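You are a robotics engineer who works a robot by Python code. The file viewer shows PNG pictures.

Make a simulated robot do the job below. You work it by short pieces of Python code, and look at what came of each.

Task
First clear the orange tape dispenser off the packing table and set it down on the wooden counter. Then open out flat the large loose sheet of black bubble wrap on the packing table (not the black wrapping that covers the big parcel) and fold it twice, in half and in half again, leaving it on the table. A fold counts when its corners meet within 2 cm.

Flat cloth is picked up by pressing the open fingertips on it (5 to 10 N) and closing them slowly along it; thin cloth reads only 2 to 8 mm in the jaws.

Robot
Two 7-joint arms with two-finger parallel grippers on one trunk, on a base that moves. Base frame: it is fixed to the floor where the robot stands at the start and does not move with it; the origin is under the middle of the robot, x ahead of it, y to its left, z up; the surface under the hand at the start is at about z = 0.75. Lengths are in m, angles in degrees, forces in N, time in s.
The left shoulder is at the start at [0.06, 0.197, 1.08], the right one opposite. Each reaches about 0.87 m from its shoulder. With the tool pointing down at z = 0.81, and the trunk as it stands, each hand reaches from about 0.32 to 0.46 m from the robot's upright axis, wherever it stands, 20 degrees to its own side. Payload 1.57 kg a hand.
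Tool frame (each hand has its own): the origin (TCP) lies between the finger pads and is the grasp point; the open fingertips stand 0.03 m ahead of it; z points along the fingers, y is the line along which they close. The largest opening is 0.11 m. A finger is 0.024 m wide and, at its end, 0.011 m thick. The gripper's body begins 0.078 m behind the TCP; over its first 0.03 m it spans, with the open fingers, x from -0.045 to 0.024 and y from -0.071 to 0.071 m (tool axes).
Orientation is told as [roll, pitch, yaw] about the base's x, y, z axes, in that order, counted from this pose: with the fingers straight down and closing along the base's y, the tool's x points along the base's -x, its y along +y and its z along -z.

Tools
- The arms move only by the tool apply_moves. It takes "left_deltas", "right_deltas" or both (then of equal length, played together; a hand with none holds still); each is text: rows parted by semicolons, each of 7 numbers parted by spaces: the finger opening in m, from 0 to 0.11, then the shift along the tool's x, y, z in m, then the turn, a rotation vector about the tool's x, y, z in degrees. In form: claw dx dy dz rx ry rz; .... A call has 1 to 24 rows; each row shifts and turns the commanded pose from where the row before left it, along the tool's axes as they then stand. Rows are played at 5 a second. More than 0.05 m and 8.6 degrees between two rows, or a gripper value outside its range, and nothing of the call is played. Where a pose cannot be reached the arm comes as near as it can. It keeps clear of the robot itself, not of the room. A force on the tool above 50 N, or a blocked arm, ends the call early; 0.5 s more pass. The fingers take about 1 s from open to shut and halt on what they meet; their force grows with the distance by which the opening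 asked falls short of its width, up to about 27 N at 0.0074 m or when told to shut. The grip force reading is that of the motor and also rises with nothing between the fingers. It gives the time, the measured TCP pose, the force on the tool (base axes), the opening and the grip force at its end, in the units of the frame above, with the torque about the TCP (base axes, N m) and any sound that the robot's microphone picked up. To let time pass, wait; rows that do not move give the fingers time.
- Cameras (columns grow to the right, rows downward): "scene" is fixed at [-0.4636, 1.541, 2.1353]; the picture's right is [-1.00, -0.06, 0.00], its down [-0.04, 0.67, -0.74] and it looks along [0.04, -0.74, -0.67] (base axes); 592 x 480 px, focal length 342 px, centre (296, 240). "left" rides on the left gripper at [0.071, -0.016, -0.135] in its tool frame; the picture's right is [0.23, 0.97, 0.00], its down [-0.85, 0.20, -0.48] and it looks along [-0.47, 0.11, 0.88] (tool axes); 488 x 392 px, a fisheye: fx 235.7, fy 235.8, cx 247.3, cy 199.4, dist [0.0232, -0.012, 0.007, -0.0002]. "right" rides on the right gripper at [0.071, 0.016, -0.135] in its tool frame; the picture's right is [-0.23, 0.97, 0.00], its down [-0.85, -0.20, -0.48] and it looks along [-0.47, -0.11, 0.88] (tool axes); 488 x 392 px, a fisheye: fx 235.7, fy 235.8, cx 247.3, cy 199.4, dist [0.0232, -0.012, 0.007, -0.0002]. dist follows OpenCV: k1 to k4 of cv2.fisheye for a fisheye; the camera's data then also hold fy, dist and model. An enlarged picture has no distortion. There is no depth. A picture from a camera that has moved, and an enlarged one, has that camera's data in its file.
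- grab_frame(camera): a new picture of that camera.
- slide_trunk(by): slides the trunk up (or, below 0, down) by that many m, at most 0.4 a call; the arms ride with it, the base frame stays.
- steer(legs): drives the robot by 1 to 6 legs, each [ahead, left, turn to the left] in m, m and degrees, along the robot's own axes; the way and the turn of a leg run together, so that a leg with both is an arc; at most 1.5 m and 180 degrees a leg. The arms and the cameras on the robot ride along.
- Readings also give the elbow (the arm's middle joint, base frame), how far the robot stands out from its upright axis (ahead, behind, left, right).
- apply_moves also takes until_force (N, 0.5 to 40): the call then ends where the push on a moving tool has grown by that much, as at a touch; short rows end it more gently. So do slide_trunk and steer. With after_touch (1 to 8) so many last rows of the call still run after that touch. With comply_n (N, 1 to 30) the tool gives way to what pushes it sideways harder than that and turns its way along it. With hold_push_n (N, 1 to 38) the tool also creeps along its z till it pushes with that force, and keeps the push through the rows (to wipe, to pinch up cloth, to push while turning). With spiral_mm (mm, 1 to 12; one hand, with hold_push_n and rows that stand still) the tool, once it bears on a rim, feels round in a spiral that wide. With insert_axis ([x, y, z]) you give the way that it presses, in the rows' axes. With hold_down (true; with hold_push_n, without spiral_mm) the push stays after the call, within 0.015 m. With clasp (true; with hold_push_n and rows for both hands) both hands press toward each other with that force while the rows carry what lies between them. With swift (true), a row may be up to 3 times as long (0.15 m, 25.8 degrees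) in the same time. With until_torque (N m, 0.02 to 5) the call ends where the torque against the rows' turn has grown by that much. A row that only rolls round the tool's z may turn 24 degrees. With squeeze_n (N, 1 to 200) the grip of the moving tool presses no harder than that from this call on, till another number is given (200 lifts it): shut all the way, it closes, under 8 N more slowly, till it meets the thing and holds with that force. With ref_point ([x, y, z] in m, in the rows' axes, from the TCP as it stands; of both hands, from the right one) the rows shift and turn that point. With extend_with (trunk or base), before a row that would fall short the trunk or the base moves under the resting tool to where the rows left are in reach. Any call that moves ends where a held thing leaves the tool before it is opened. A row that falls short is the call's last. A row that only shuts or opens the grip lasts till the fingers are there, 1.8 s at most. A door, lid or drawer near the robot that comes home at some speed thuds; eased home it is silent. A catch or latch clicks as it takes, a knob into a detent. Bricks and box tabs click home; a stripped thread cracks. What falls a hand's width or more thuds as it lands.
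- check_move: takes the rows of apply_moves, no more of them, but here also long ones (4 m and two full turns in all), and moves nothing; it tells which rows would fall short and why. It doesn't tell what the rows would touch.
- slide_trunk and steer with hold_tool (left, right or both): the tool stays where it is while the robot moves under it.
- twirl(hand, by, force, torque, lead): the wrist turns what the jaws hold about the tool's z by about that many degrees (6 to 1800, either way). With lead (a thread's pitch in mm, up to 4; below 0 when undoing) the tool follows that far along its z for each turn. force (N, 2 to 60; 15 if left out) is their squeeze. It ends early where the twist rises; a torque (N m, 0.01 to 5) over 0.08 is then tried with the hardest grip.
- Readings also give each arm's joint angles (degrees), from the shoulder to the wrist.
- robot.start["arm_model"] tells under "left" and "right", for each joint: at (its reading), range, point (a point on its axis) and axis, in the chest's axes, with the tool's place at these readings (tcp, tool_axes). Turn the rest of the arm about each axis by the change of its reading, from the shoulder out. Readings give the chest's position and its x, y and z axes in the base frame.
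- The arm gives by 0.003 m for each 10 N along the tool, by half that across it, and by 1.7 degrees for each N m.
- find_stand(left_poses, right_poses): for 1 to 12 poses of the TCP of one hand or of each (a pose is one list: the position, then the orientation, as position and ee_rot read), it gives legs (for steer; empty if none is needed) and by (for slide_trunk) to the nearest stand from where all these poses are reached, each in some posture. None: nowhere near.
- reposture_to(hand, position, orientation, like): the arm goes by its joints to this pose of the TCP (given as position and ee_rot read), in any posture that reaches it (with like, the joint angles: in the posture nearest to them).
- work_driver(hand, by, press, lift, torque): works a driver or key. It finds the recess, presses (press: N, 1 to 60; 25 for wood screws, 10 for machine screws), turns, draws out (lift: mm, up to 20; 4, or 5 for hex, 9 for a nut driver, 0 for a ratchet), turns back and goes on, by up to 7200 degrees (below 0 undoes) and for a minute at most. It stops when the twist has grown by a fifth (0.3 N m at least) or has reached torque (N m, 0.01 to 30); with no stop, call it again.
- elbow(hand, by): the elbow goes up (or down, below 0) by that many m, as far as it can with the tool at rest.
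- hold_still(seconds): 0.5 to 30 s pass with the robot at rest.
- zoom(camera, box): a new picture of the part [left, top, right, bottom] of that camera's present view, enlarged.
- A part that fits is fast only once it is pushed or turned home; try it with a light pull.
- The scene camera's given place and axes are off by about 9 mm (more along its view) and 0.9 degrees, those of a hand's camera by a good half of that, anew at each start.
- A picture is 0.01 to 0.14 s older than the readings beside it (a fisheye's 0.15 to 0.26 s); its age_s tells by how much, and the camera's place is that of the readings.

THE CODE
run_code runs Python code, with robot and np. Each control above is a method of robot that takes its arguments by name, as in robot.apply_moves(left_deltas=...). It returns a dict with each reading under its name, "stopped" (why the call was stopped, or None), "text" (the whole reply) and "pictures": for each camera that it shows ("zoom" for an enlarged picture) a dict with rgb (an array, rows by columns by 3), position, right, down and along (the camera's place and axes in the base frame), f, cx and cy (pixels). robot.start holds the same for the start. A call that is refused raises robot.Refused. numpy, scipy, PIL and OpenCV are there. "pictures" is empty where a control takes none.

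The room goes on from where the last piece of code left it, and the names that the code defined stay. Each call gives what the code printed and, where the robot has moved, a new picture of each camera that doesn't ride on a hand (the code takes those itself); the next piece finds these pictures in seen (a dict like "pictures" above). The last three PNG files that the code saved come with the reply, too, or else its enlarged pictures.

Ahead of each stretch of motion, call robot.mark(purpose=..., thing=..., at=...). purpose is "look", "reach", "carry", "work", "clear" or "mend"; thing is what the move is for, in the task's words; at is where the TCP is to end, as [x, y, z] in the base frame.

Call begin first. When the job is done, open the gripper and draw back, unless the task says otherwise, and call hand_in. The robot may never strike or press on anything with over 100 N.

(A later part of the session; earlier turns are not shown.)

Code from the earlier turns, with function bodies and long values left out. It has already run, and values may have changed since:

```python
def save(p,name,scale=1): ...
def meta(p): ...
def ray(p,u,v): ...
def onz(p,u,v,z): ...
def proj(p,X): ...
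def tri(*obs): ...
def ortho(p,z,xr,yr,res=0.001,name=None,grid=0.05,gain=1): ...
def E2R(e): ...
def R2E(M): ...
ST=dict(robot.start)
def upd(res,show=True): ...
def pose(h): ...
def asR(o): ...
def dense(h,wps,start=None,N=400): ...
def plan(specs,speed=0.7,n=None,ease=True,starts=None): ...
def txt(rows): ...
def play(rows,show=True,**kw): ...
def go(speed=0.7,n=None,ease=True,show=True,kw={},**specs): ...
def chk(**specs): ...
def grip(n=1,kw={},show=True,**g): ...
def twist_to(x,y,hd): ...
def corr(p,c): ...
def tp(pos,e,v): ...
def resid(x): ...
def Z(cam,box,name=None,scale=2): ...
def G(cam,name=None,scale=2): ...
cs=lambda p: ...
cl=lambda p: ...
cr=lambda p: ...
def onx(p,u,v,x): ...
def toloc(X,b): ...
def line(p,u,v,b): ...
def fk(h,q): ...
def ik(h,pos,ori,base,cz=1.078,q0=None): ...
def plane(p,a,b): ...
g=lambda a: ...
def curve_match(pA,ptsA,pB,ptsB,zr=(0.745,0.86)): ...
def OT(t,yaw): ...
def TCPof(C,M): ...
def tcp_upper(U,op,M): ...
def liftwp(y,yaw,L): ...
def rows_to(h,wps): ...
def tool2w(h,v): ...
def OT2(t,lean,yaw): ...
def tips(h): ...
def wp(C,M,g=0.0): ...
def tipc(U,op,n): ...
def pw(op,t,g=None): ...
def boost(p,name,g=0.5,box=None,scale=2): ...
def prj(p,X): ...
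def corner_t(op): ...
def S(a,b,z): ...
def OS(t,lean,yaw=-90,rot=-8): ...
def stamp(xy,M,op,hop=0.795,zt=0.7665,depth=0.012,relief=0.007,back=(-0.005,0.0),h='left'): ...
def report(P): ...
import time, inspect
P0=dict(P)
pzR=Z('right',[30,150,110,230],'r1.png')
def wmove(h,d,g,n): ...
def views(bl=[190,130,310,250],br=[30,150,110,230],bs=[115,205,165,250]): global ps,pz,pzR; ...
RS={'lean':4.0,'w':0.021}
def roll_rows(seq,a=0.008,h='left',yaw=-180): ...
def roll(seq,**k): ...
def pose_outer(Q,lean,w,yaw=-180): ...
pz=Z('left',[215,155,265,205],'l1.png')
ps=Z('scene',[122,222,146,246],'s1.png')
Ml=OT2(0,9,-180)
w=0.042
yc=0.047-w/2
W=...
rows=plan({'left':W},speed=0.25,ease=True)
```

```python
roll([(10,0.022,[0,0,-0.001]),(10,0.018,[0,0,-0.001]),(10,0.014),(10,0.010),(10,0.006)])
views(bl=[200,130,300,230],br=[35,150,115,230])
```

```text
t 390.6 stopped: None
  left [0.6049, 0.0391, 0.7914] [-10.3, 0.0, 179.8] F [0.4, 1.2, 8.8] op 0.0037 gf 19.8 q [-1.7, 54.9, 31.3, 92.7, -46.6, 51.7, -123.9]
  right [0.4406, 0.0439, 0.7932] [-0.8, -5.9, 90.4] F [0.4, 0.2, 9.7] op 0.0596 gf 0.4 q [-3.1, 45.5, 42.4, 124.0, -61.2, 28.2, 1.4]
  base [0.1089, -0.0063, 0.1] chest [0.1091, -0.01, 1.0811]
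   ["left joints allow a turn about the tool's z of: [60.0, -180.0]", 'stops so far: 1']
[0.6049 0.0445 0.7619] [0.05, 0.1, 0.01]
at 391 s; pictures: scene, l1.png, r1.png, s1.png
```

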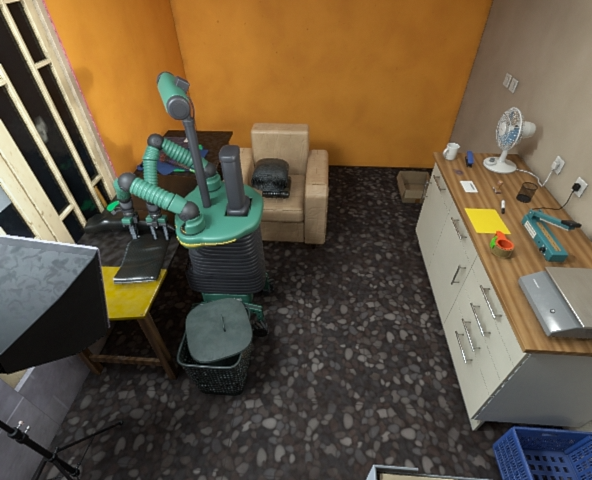

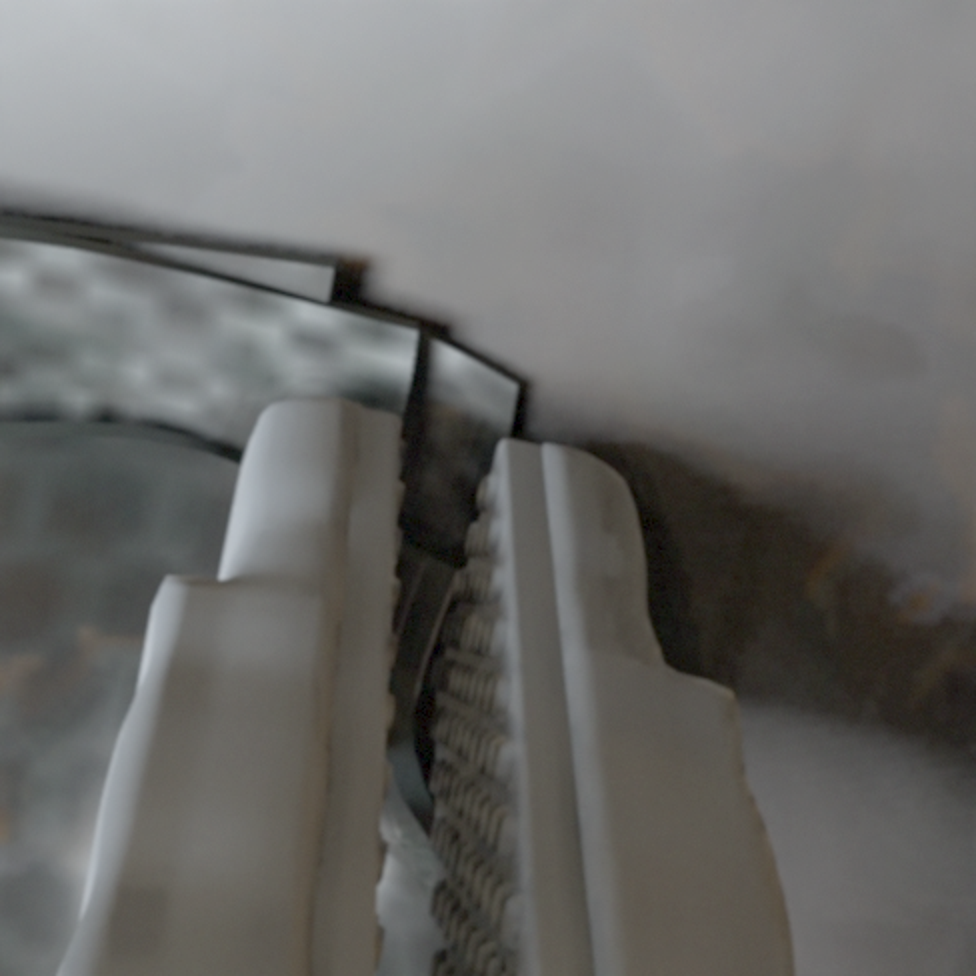

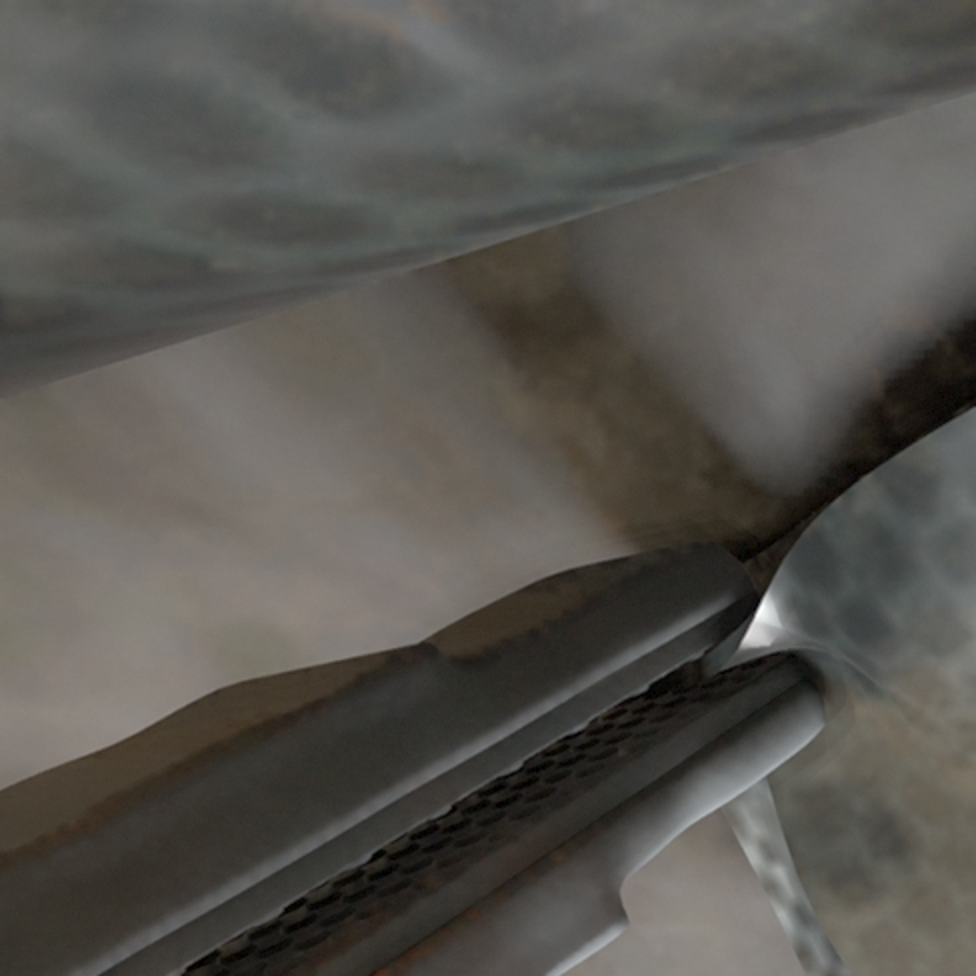

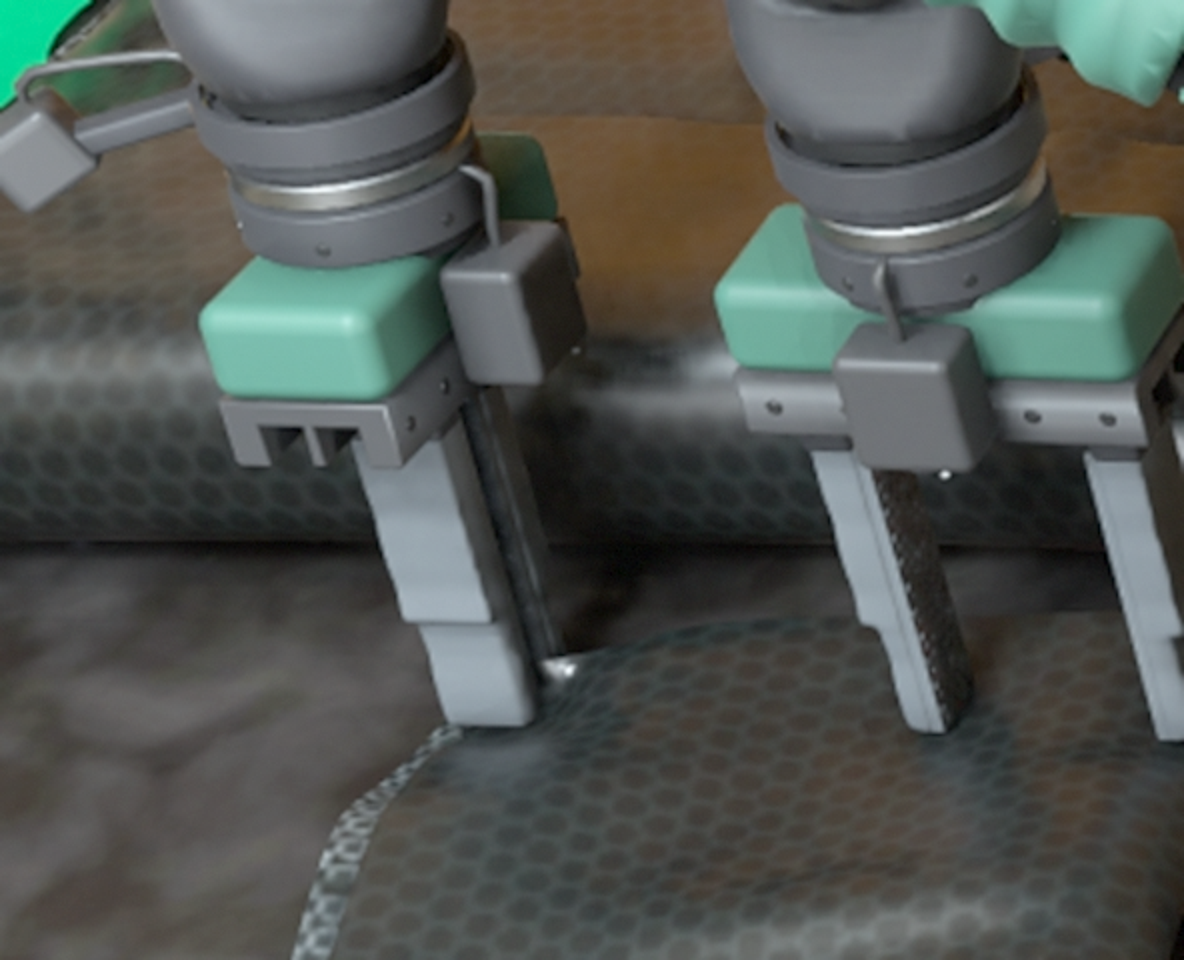

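```python
t0=tips('left'); M0=OT2(0,9,-180)
W=[wp(t0+[0,-0.006,0.007],M0,0.02),wp(t0+[0,-0.012,0.014],M0,0.04),wp(t0+[0.002,-0.014,0.030],OT2(0,7,-180),0.052),wp([0.630,0.034,0.803],OT2(-2,3,-180),0.065),wp([0.658,0.038,0.803],OT2(-5,0,-180),0.075)]
rows=plan({'left':W},speed=0.25,ease=False); print(len(rows['left']))
print(robot.check_move(left_deltas=txt(rows['left']))['text'])
robot.mark(purpose='clear',thing='top corner of the folded bubble wrap sheet',at=W[-1][0].round(3).tolist())
res=play(rows); print(tips('left').round(4))
views(bl=[200,160,290,250],br=[40,160,110,230])
```

```text
8
every row is in reach
t 393.1 stopped: None
  left [0.6613, 0.038, 0.8284] [0.1, -5.2, -179.6] F [0.1, -0.3, 0.6] op 0.0752 gf 0.0 q [6.5, 60.3, 39.3, 75.3, -36.4, 62.3, -142.0]
  right [0.4406, 0.044, 0.7931] [-1.0, -5.8, 90.4] F [0.3, 0.5, 10.1] op 0.0596 gf 0.6 q [-3.2, 45.4, 42.4, 124.1, -61.1, 28.2, 1.5]
  base [0.1089, -0.0063, 0.1] chest [0.1097, -0.0087, 1.0812]
   ["left joints allow a turn about the tool's z of: [40.0, -290.0]", 'stops so far: 1']
[0.6586 0.0379 0.7985]
at 393 s; pictures: scene, l1.png, r1.png, s1.png
```

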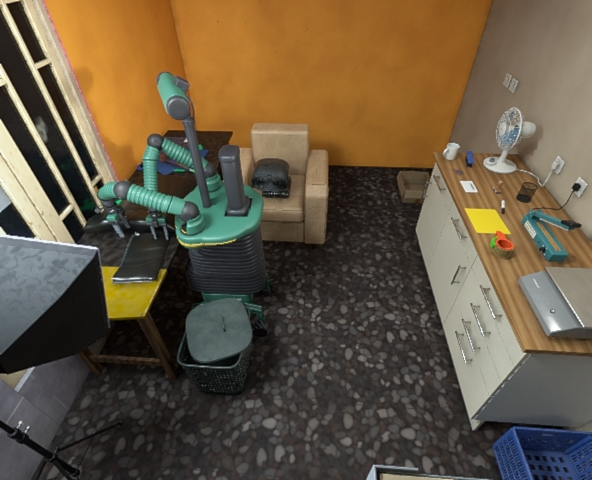

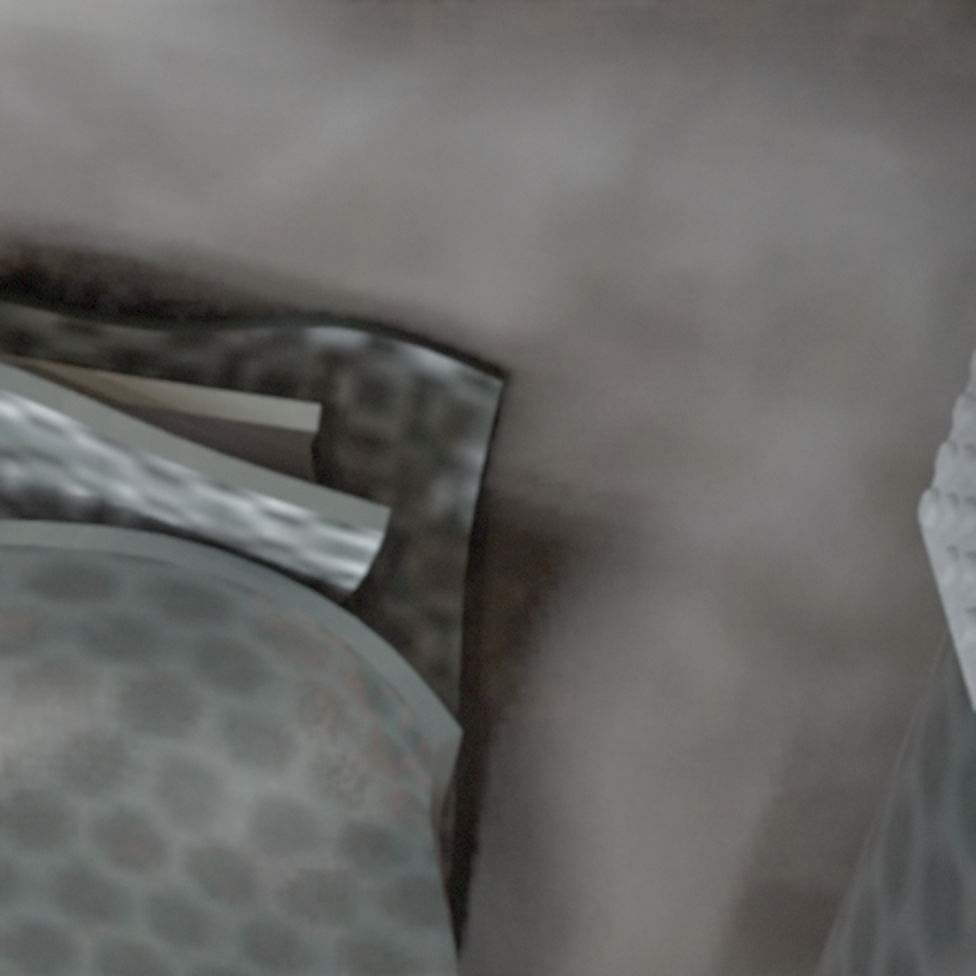

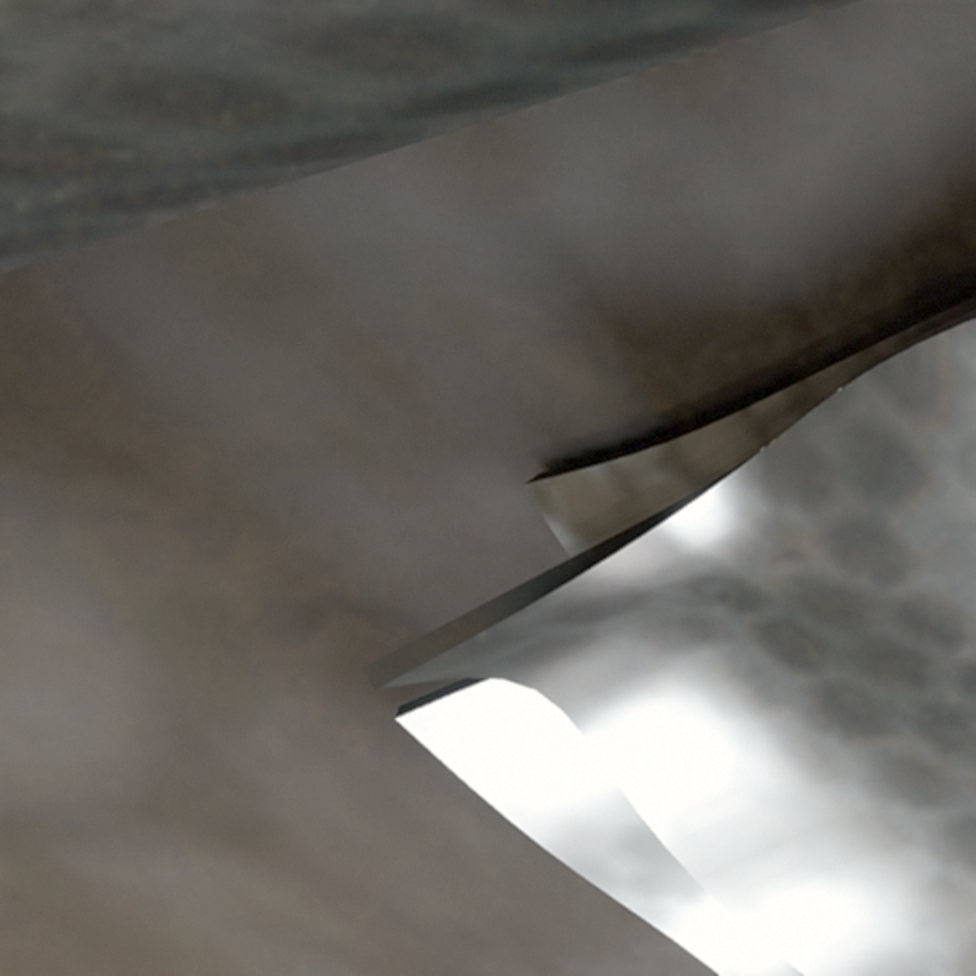

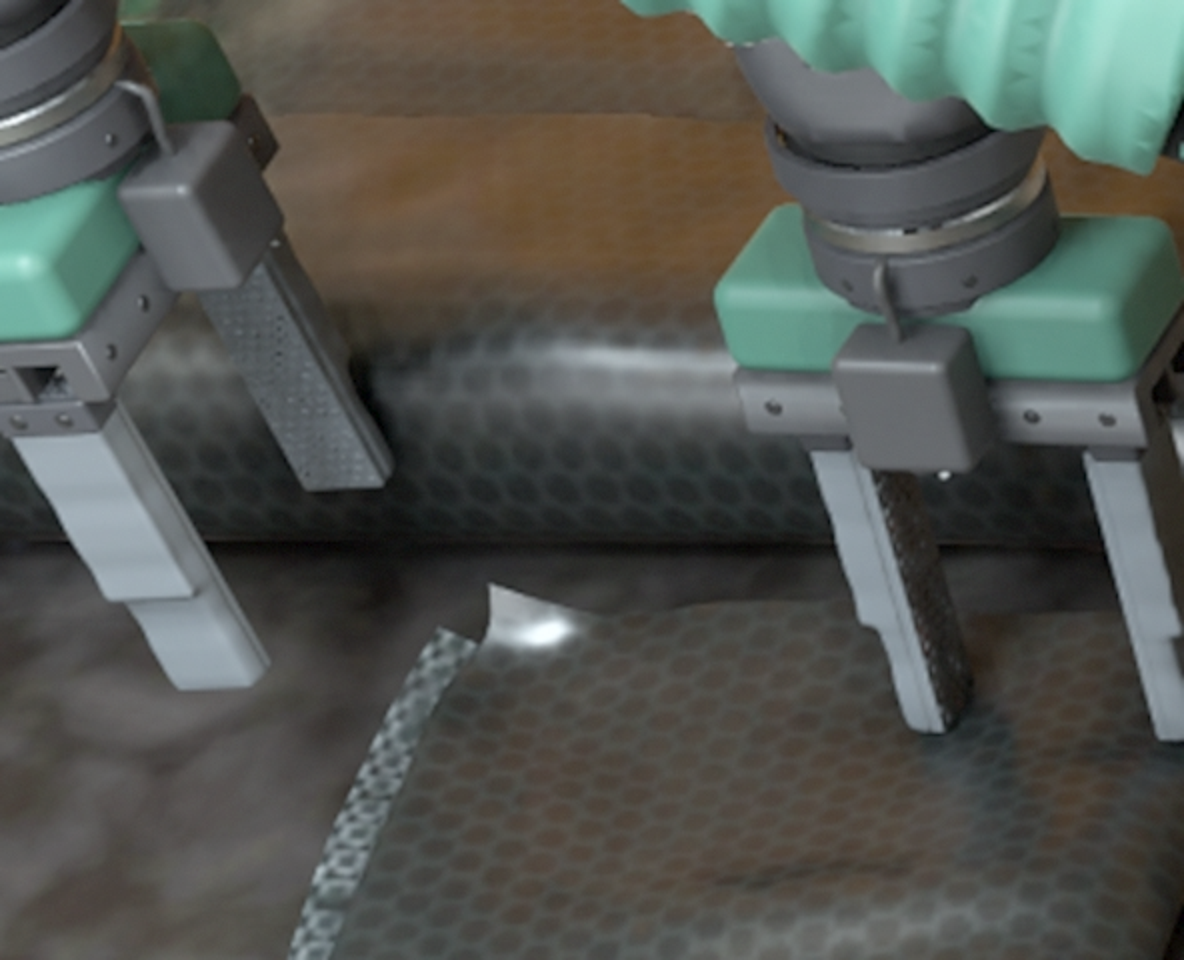

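```python
P={}
P['L1'],e=tri((pz,502/2,380/2),(pzR,528/2,483/2)); print(e)
P['L3'],e=tri((pz,387/2,520/2),(pzR,397/2,714/2)); print(e)
P['L4'],e=tri((pz,450/2,735/2),(pzR,374/2,676/2)); print(e)
print('L4 scene',tri((pz,445/2,740/2),(ps,490/2,583/2)))
print('L2',[onz(pz,320/2,418/2,z).round(4).tolist() for z in (0.757,0.765,0.77,0.775)])
P['L2']=onz(pz,320/2,418/2,0.770)+[0,0.002,0]
report(P)
plA=Z('left',[120,130,300,270],'l0.png'); boost(plA,'l0.png',0.5)
pS=Z('scene',[90,195,200,305],'s0.png'); boost(pS,'s0.png',0.7)
```

```text
[0.0025, 0.0025]
[0.0026, 0.0026]
[0.0025, 0.0025]
L4 scene (array([0.6087, 0.0269, 0.7878]), [0.0004, 0.0004])
L2 [[0.6184, 0.042, 0.757], [0.6237, 0.0424, 0.765], [0.627, 0.0427, 0.77], [0.6303, 0.043, 0.775]]
{'L1': [0.6227, 0.028, 0.7519], 'L3': [0.6231, 0.038, 0.7792], 'L4': [0.6085, 0.0288, 0.7883], 'L2': [0.627, 0.0447, 0.77]}
L1 L3 [-0.  -1.  -2.7] plane 1.00  3D 2.91
L1 L4 [ 1.4 -0.1 -3.6] plane 1.42  3D 3.91
L1 L2 [-0.4 -1.7 -1.8] plane 1.72  3D 2.50
L3 L4 [ 1.5  0.9 -0.9] plane 1.73  3D 1.95
L3 L2 [-0.4 -0.7  0.9] plane 0.77  3D 1.20
L4 L2 [-1.8 -1.6  1.8] plane 2.44  3D 3.05
at 393 s; pictures: l0.png, s0.png
```

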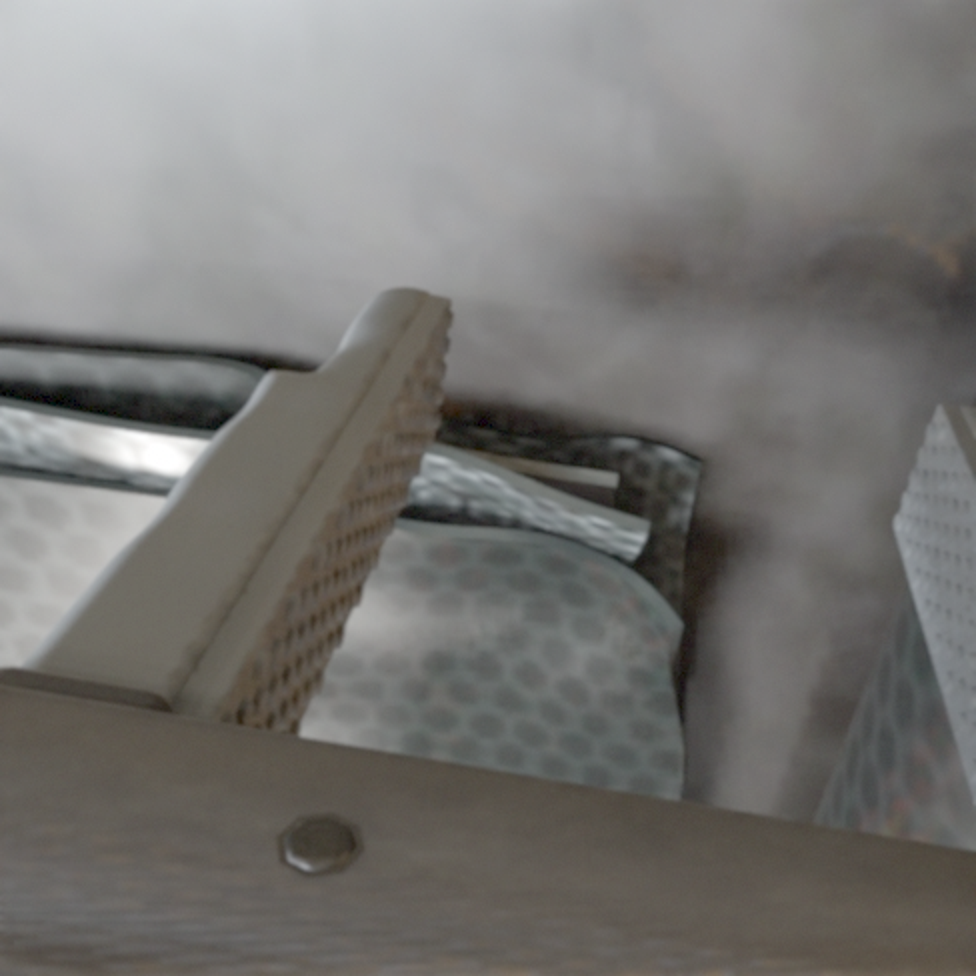

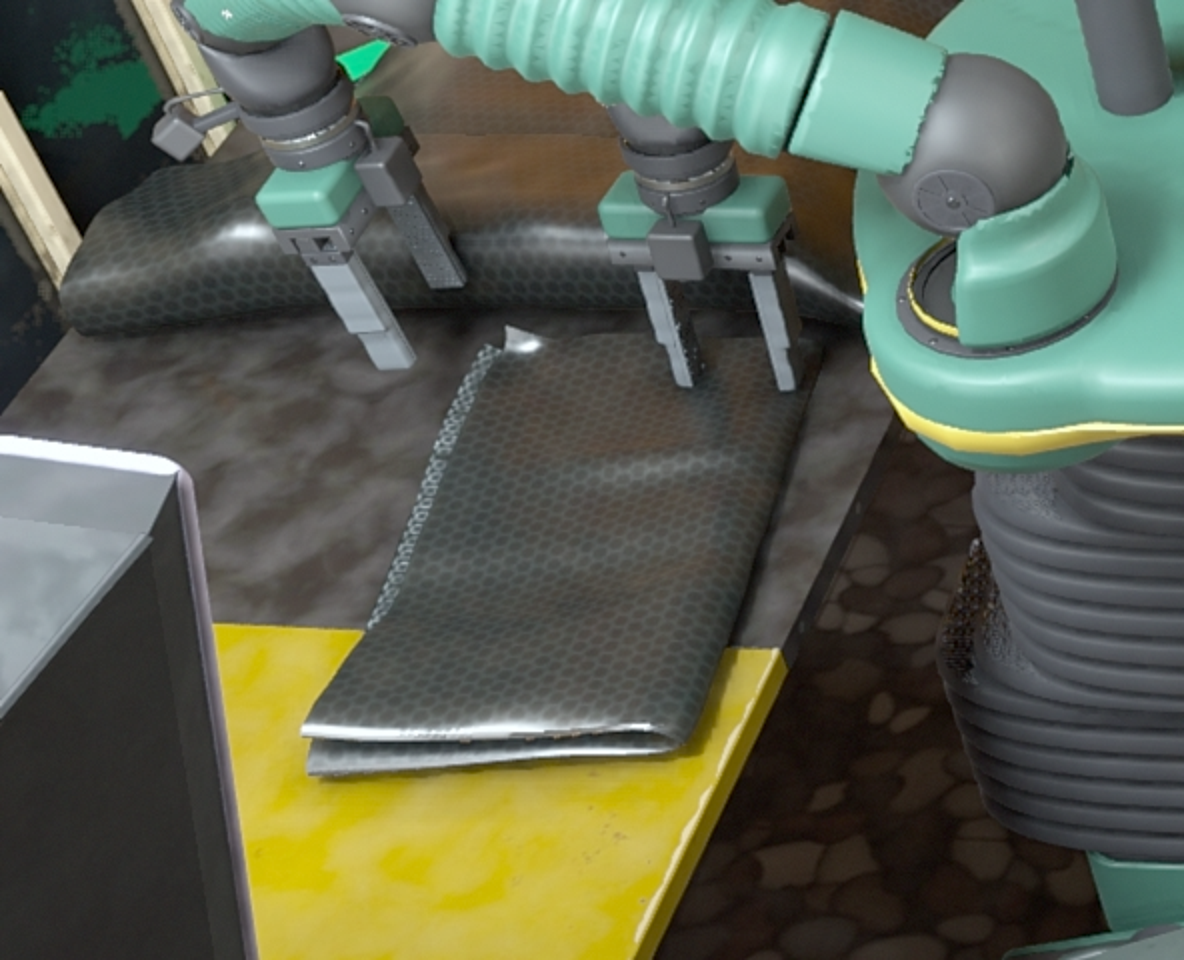

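```python
r=np.vstack([wmove('right',[0,0,0.012],0.06,2),wmove('right',[0.012,0.008,0.030],0.06,3)])
robot.mark(purpose='clear',thing='folded bubble wrap sheet',at=[0.452,0.052,0.83])
res=play({'right':r}); print(tips('right').round(4))
time.sleep(1.0)
views(bl=[200,160,290,250],br=[40,150,130,240])
pS=Z('scene',[90,195,200,305],'s1.png'); boost(pS,'s1.png',0.7)
```

```text
t 394.8 stopped: None
  left [0.6614, 0.0394, 0.8268] [0.0, -5.1, -179.6] F [-0.1, -0.3, -0.6] op 0.0752 gf 0.1 q [6.5, 60.2, 39.2, 75.4, -36.5, 62.1, -141.9]
  right [0.4531, 0.0516, 0.831] [-0.1, -5.8, 90.2] F [-0.9, 0.0, 0.2] op 0.0597 gf 0.1 q [2.3, 43.1, 50.1, 121.3, -52.4, 35.2, -6.8]
  base [0.1089, -0.0063, 0.1] chest [0.1116, -0.0091, 1.0804]
   ["right joints allow a turn about the tool's z of: [160.0, -180.0]", 'stops so far: 1']
[0.4531 0.0546 0.8012]
at 395 s; pictures: scene, l1.png, r1.png, s1.png
```

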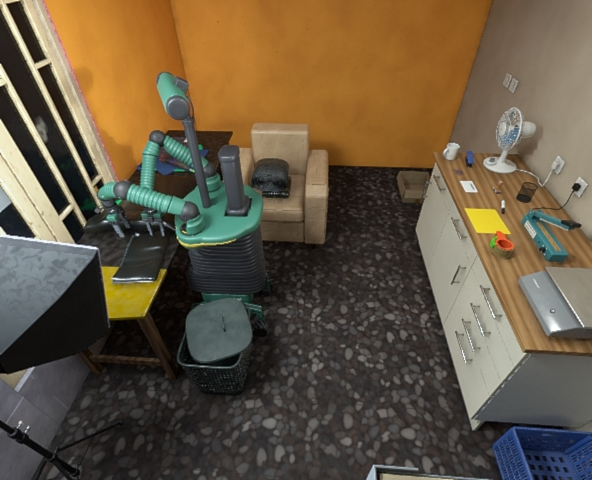

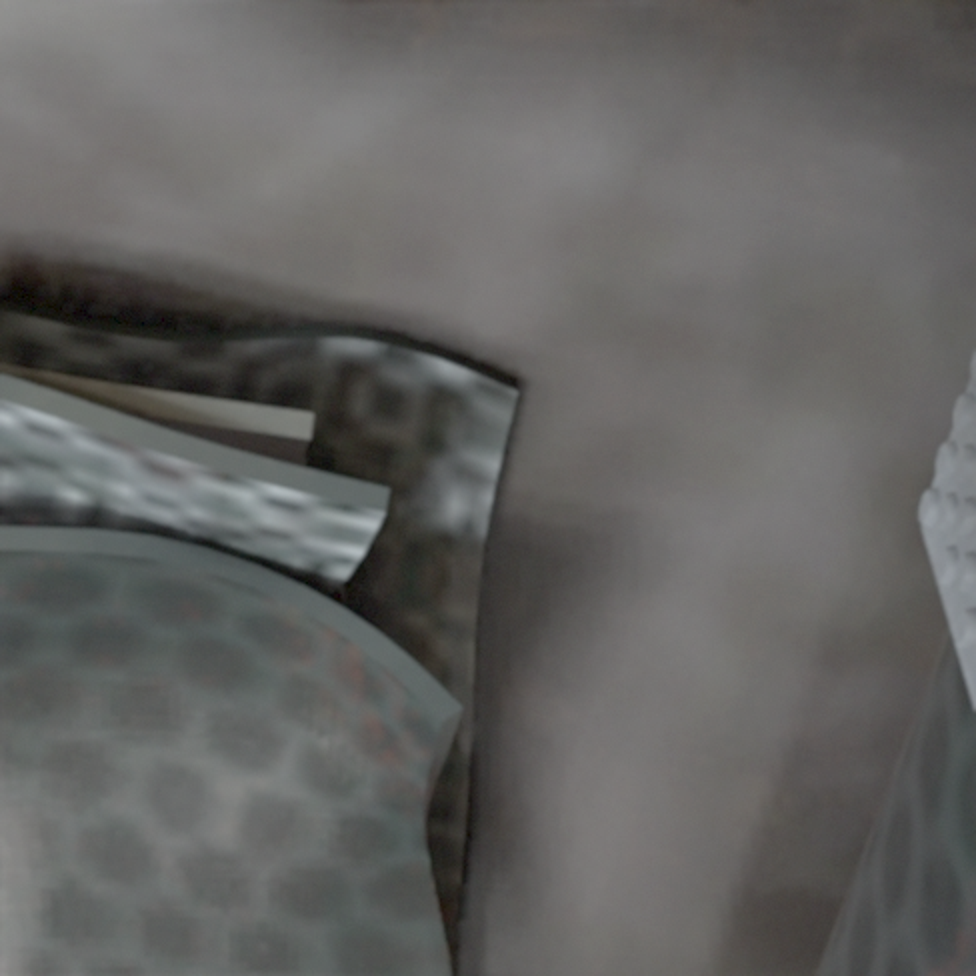

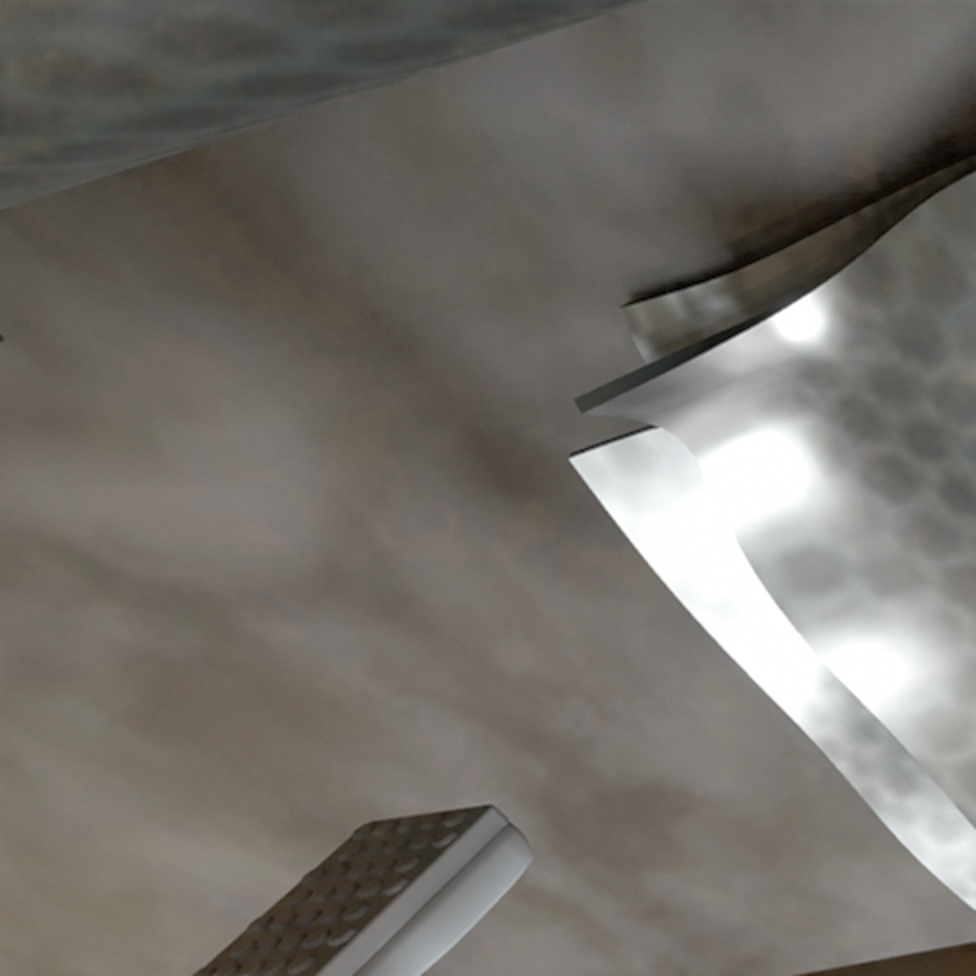

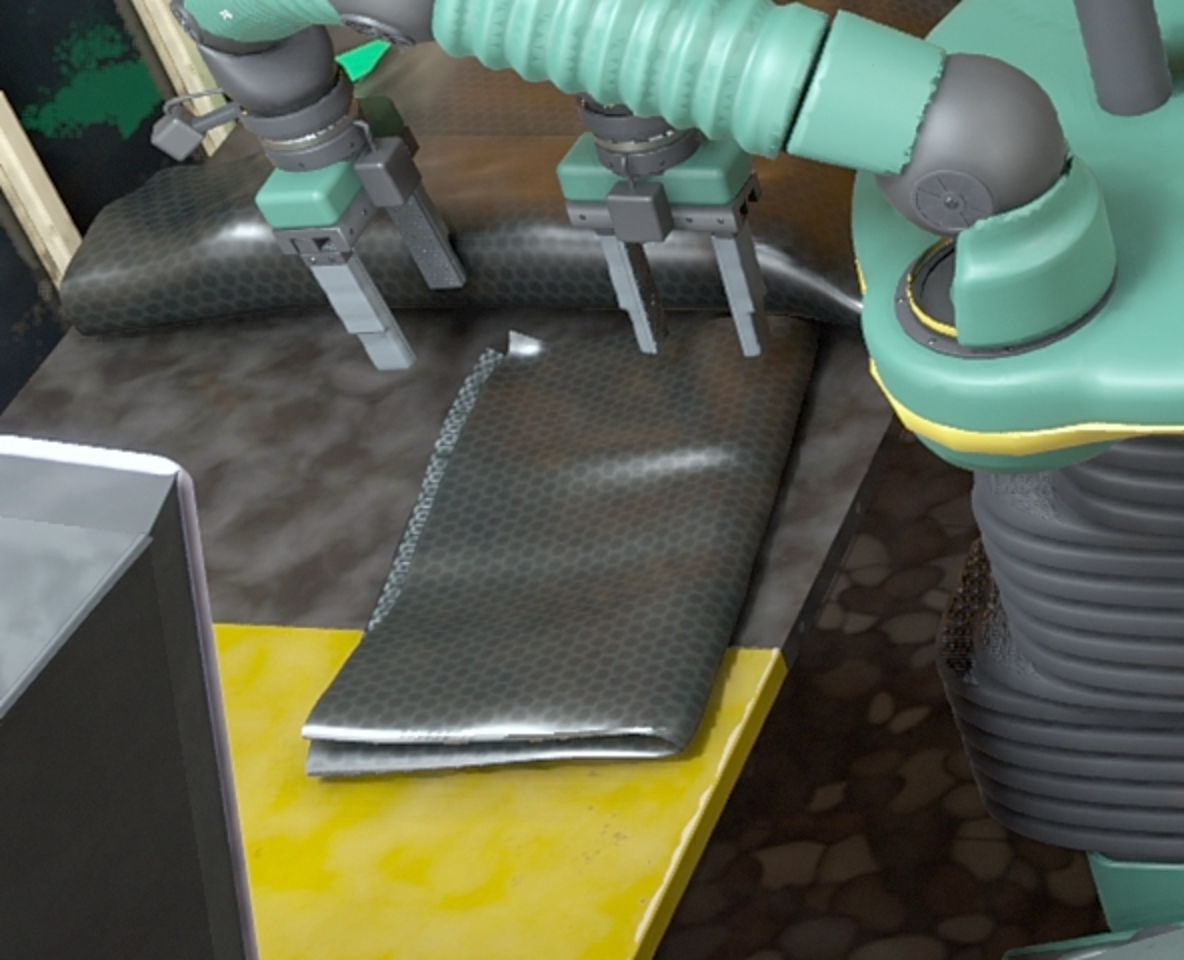

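```python
P={}
P['L1'],e=tri((pz,518/2,390/2),(pzR,621/2,307/2)); print(e)
P['L3'],e=tri((pz,388/2,502/2),(pzR,569/2,457/2)); print(e)
P['L4'],e=tri((pz,450/2,712/2),(pzR,578/2,406/2)); print(e)
print('L2',[onz(pz,314/2,426/2,z).round(4).tolist() for z in (0.757,0.765,0.77,0.775)])
P['L2']=onz(pz,314/2,426/2,0.768)+[0,0.002,0]
report(P)
for z in (0.76,0.765,0.77,0.775): print(z,prj(pzR,onz(pz,314/2,426/2,z)+[0,0.004,0]))
pzB=Z('left',[205,180,255,230],'l1.png'); boost(pzB,'l1.png',0.45)
plA=Z('left',[0,120,280,260],'l0.png'); boost(plA,'l0.png',0.5)
```

```text
[0.0032, 0.0032]
[0.0035, 0.0035]
[0.0032, 0.0032]
L2 [[0.618, 0.0425, 0.757], [0.6233, 0.0429, 0.765], [0.6266, 0.0431, 0.77], [0.6299, 0.0434, 0.775]]
{'L1': [0.6242, 0.0274, 0.7548], 'L3': [0.6248, 0.0391, 0.7782], 'L4': [0.6098, 0.0298, 0.7862], 'L2': [0.6253, 0.045, 0.768]}
L1 L3 [-0.1 -1.2 -2.3] plane 1.17  3D 2.62
L1 L4 [ 1.4 -0.2 -3.1] plane 1.46  3D 3.46
L1 L2 [-0.1 -1.8 -1.3] plane 1.77  3D 2.21
L3 L4 [ 1.5  0.9 -0.8] plane 1.76  3D 1.94
L3 L2 [-0.  -0.6  1. ] plane 0.60  3D 1.18
L4 L2 [-1.5 -1.5  1.8] plane 2.17  3D 2.83
0.76 (np.float64(690.0), np.float64(410.0))
0.765 (np.float64(652.0), np.float64(433.0))
0.77 (np.float64(612.0), np.float64(456.0))
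0.775 (np.float64(572.0), np.float64(480.0))
at 395 s; pictures: l1.png, l0.png
```

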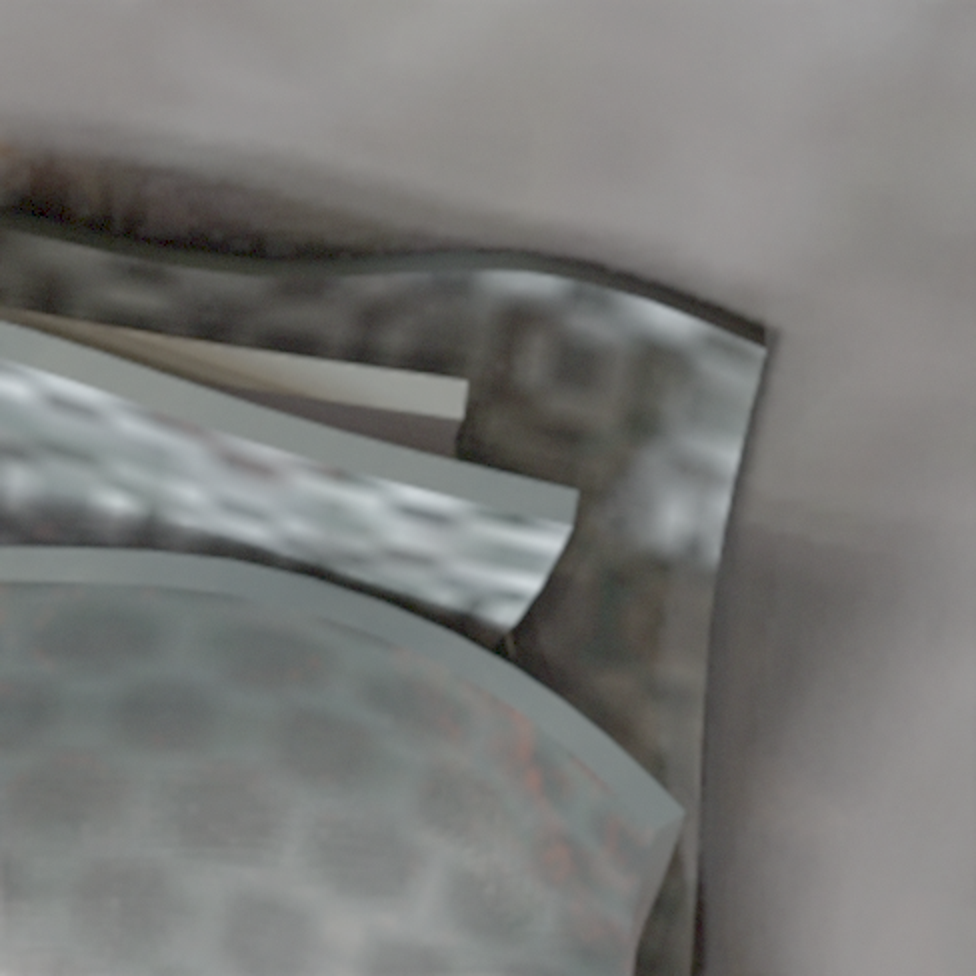

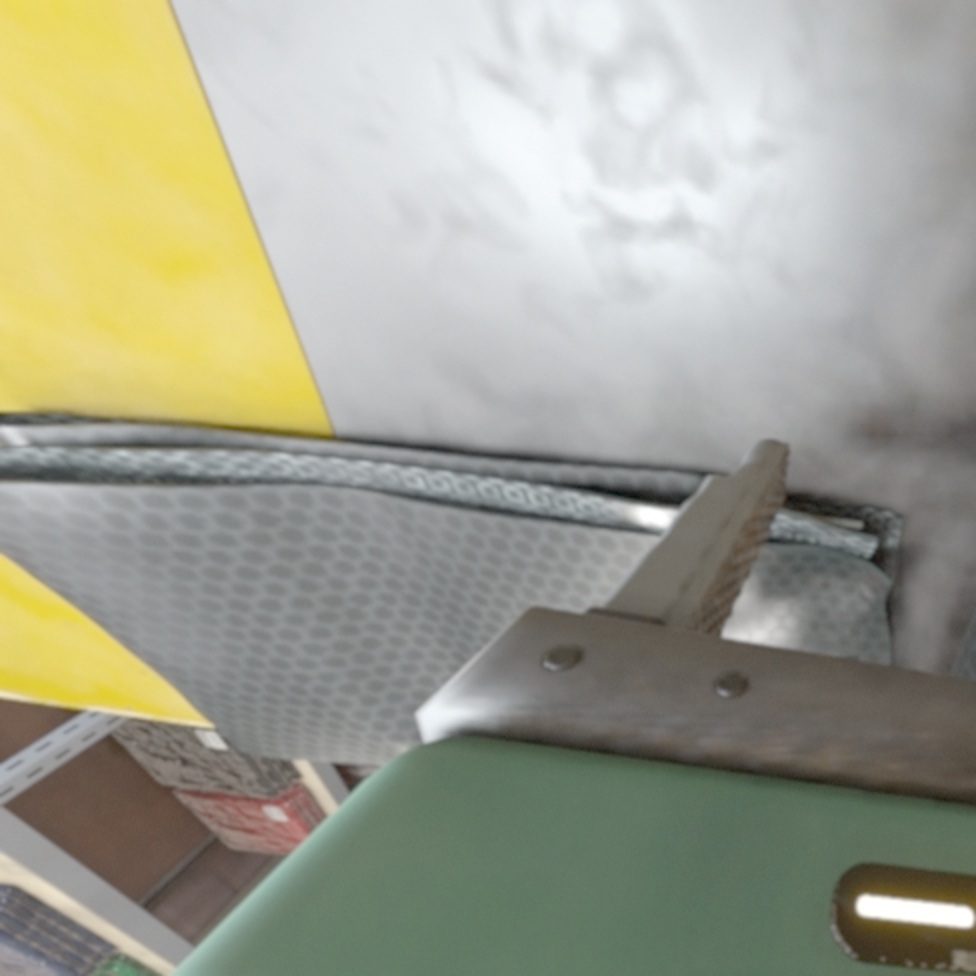

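```python
old={'topFL':(274,716,0.785),'botFL':(275,757,0.757),'NL':(645,758,0.76)}
new={'topFL':(302,733,0.785),'botFL':(308,773,0.757),'NL':(683,748,0.76)}
O={k:onz(pS,v[0]/2,v[1]/2,v[2]) for k,v in old.items()}; N={k:onz(pS,v[0]/2,v[1]/2,v[2]) for k,v in new.items()}
for k in O: print(k,O[k].round(4),N[k].round(4),(N[k]-O[k]).round(4))
Pn={'L1':[0.6232,0.026],'L2':[0.626,0.0445],'L3':[0.6238,0.0377],'L4':[0.6088,0.0284]}
for k,c in (('L1','botFL'),('L2','botFL'),('L3','topFL'),('L4','topFL')):
    print(k,np.linalg.norm(P0[k][:2]-O[c][:2]).round(4),np.linalg.norm(np.array(Pn[k])-N[c][:2]).round(4))
pF=Z('scene',[110,268,165,292],'s0.png'); boost(pF,'s0.png',0.7)
pT=Z('scene',[125,218,155,242],'s1.png'); boost(pT,'s1.png',0.55)
pr=Z('right',[60,60,330,260],'r0.png'); boost(pr,'r0.png',0.55)
```

```text
topFL [0.6069 0.3864 0.785 ] [0.5836 0.399  0.785 ] [-0.0233  0.0126  0.    ]
botFL [0.6131 0.3951 0.757 ] [0.587  0.4067 0.757 ] [-0.0261  0.0116  0.    ]
NL [0.3837 0.3883 0.76  ] [0.3634 0.3794 0.76  ] [-0.0204 -0.0089  0.    ]
L1 0.3868 0.3824
L2 0.369 0.3643
L3 0.3595 0.3635
L4 0.3755 0.3715
at 395 s; pictures: s0.png, s1.png, r0.png
```

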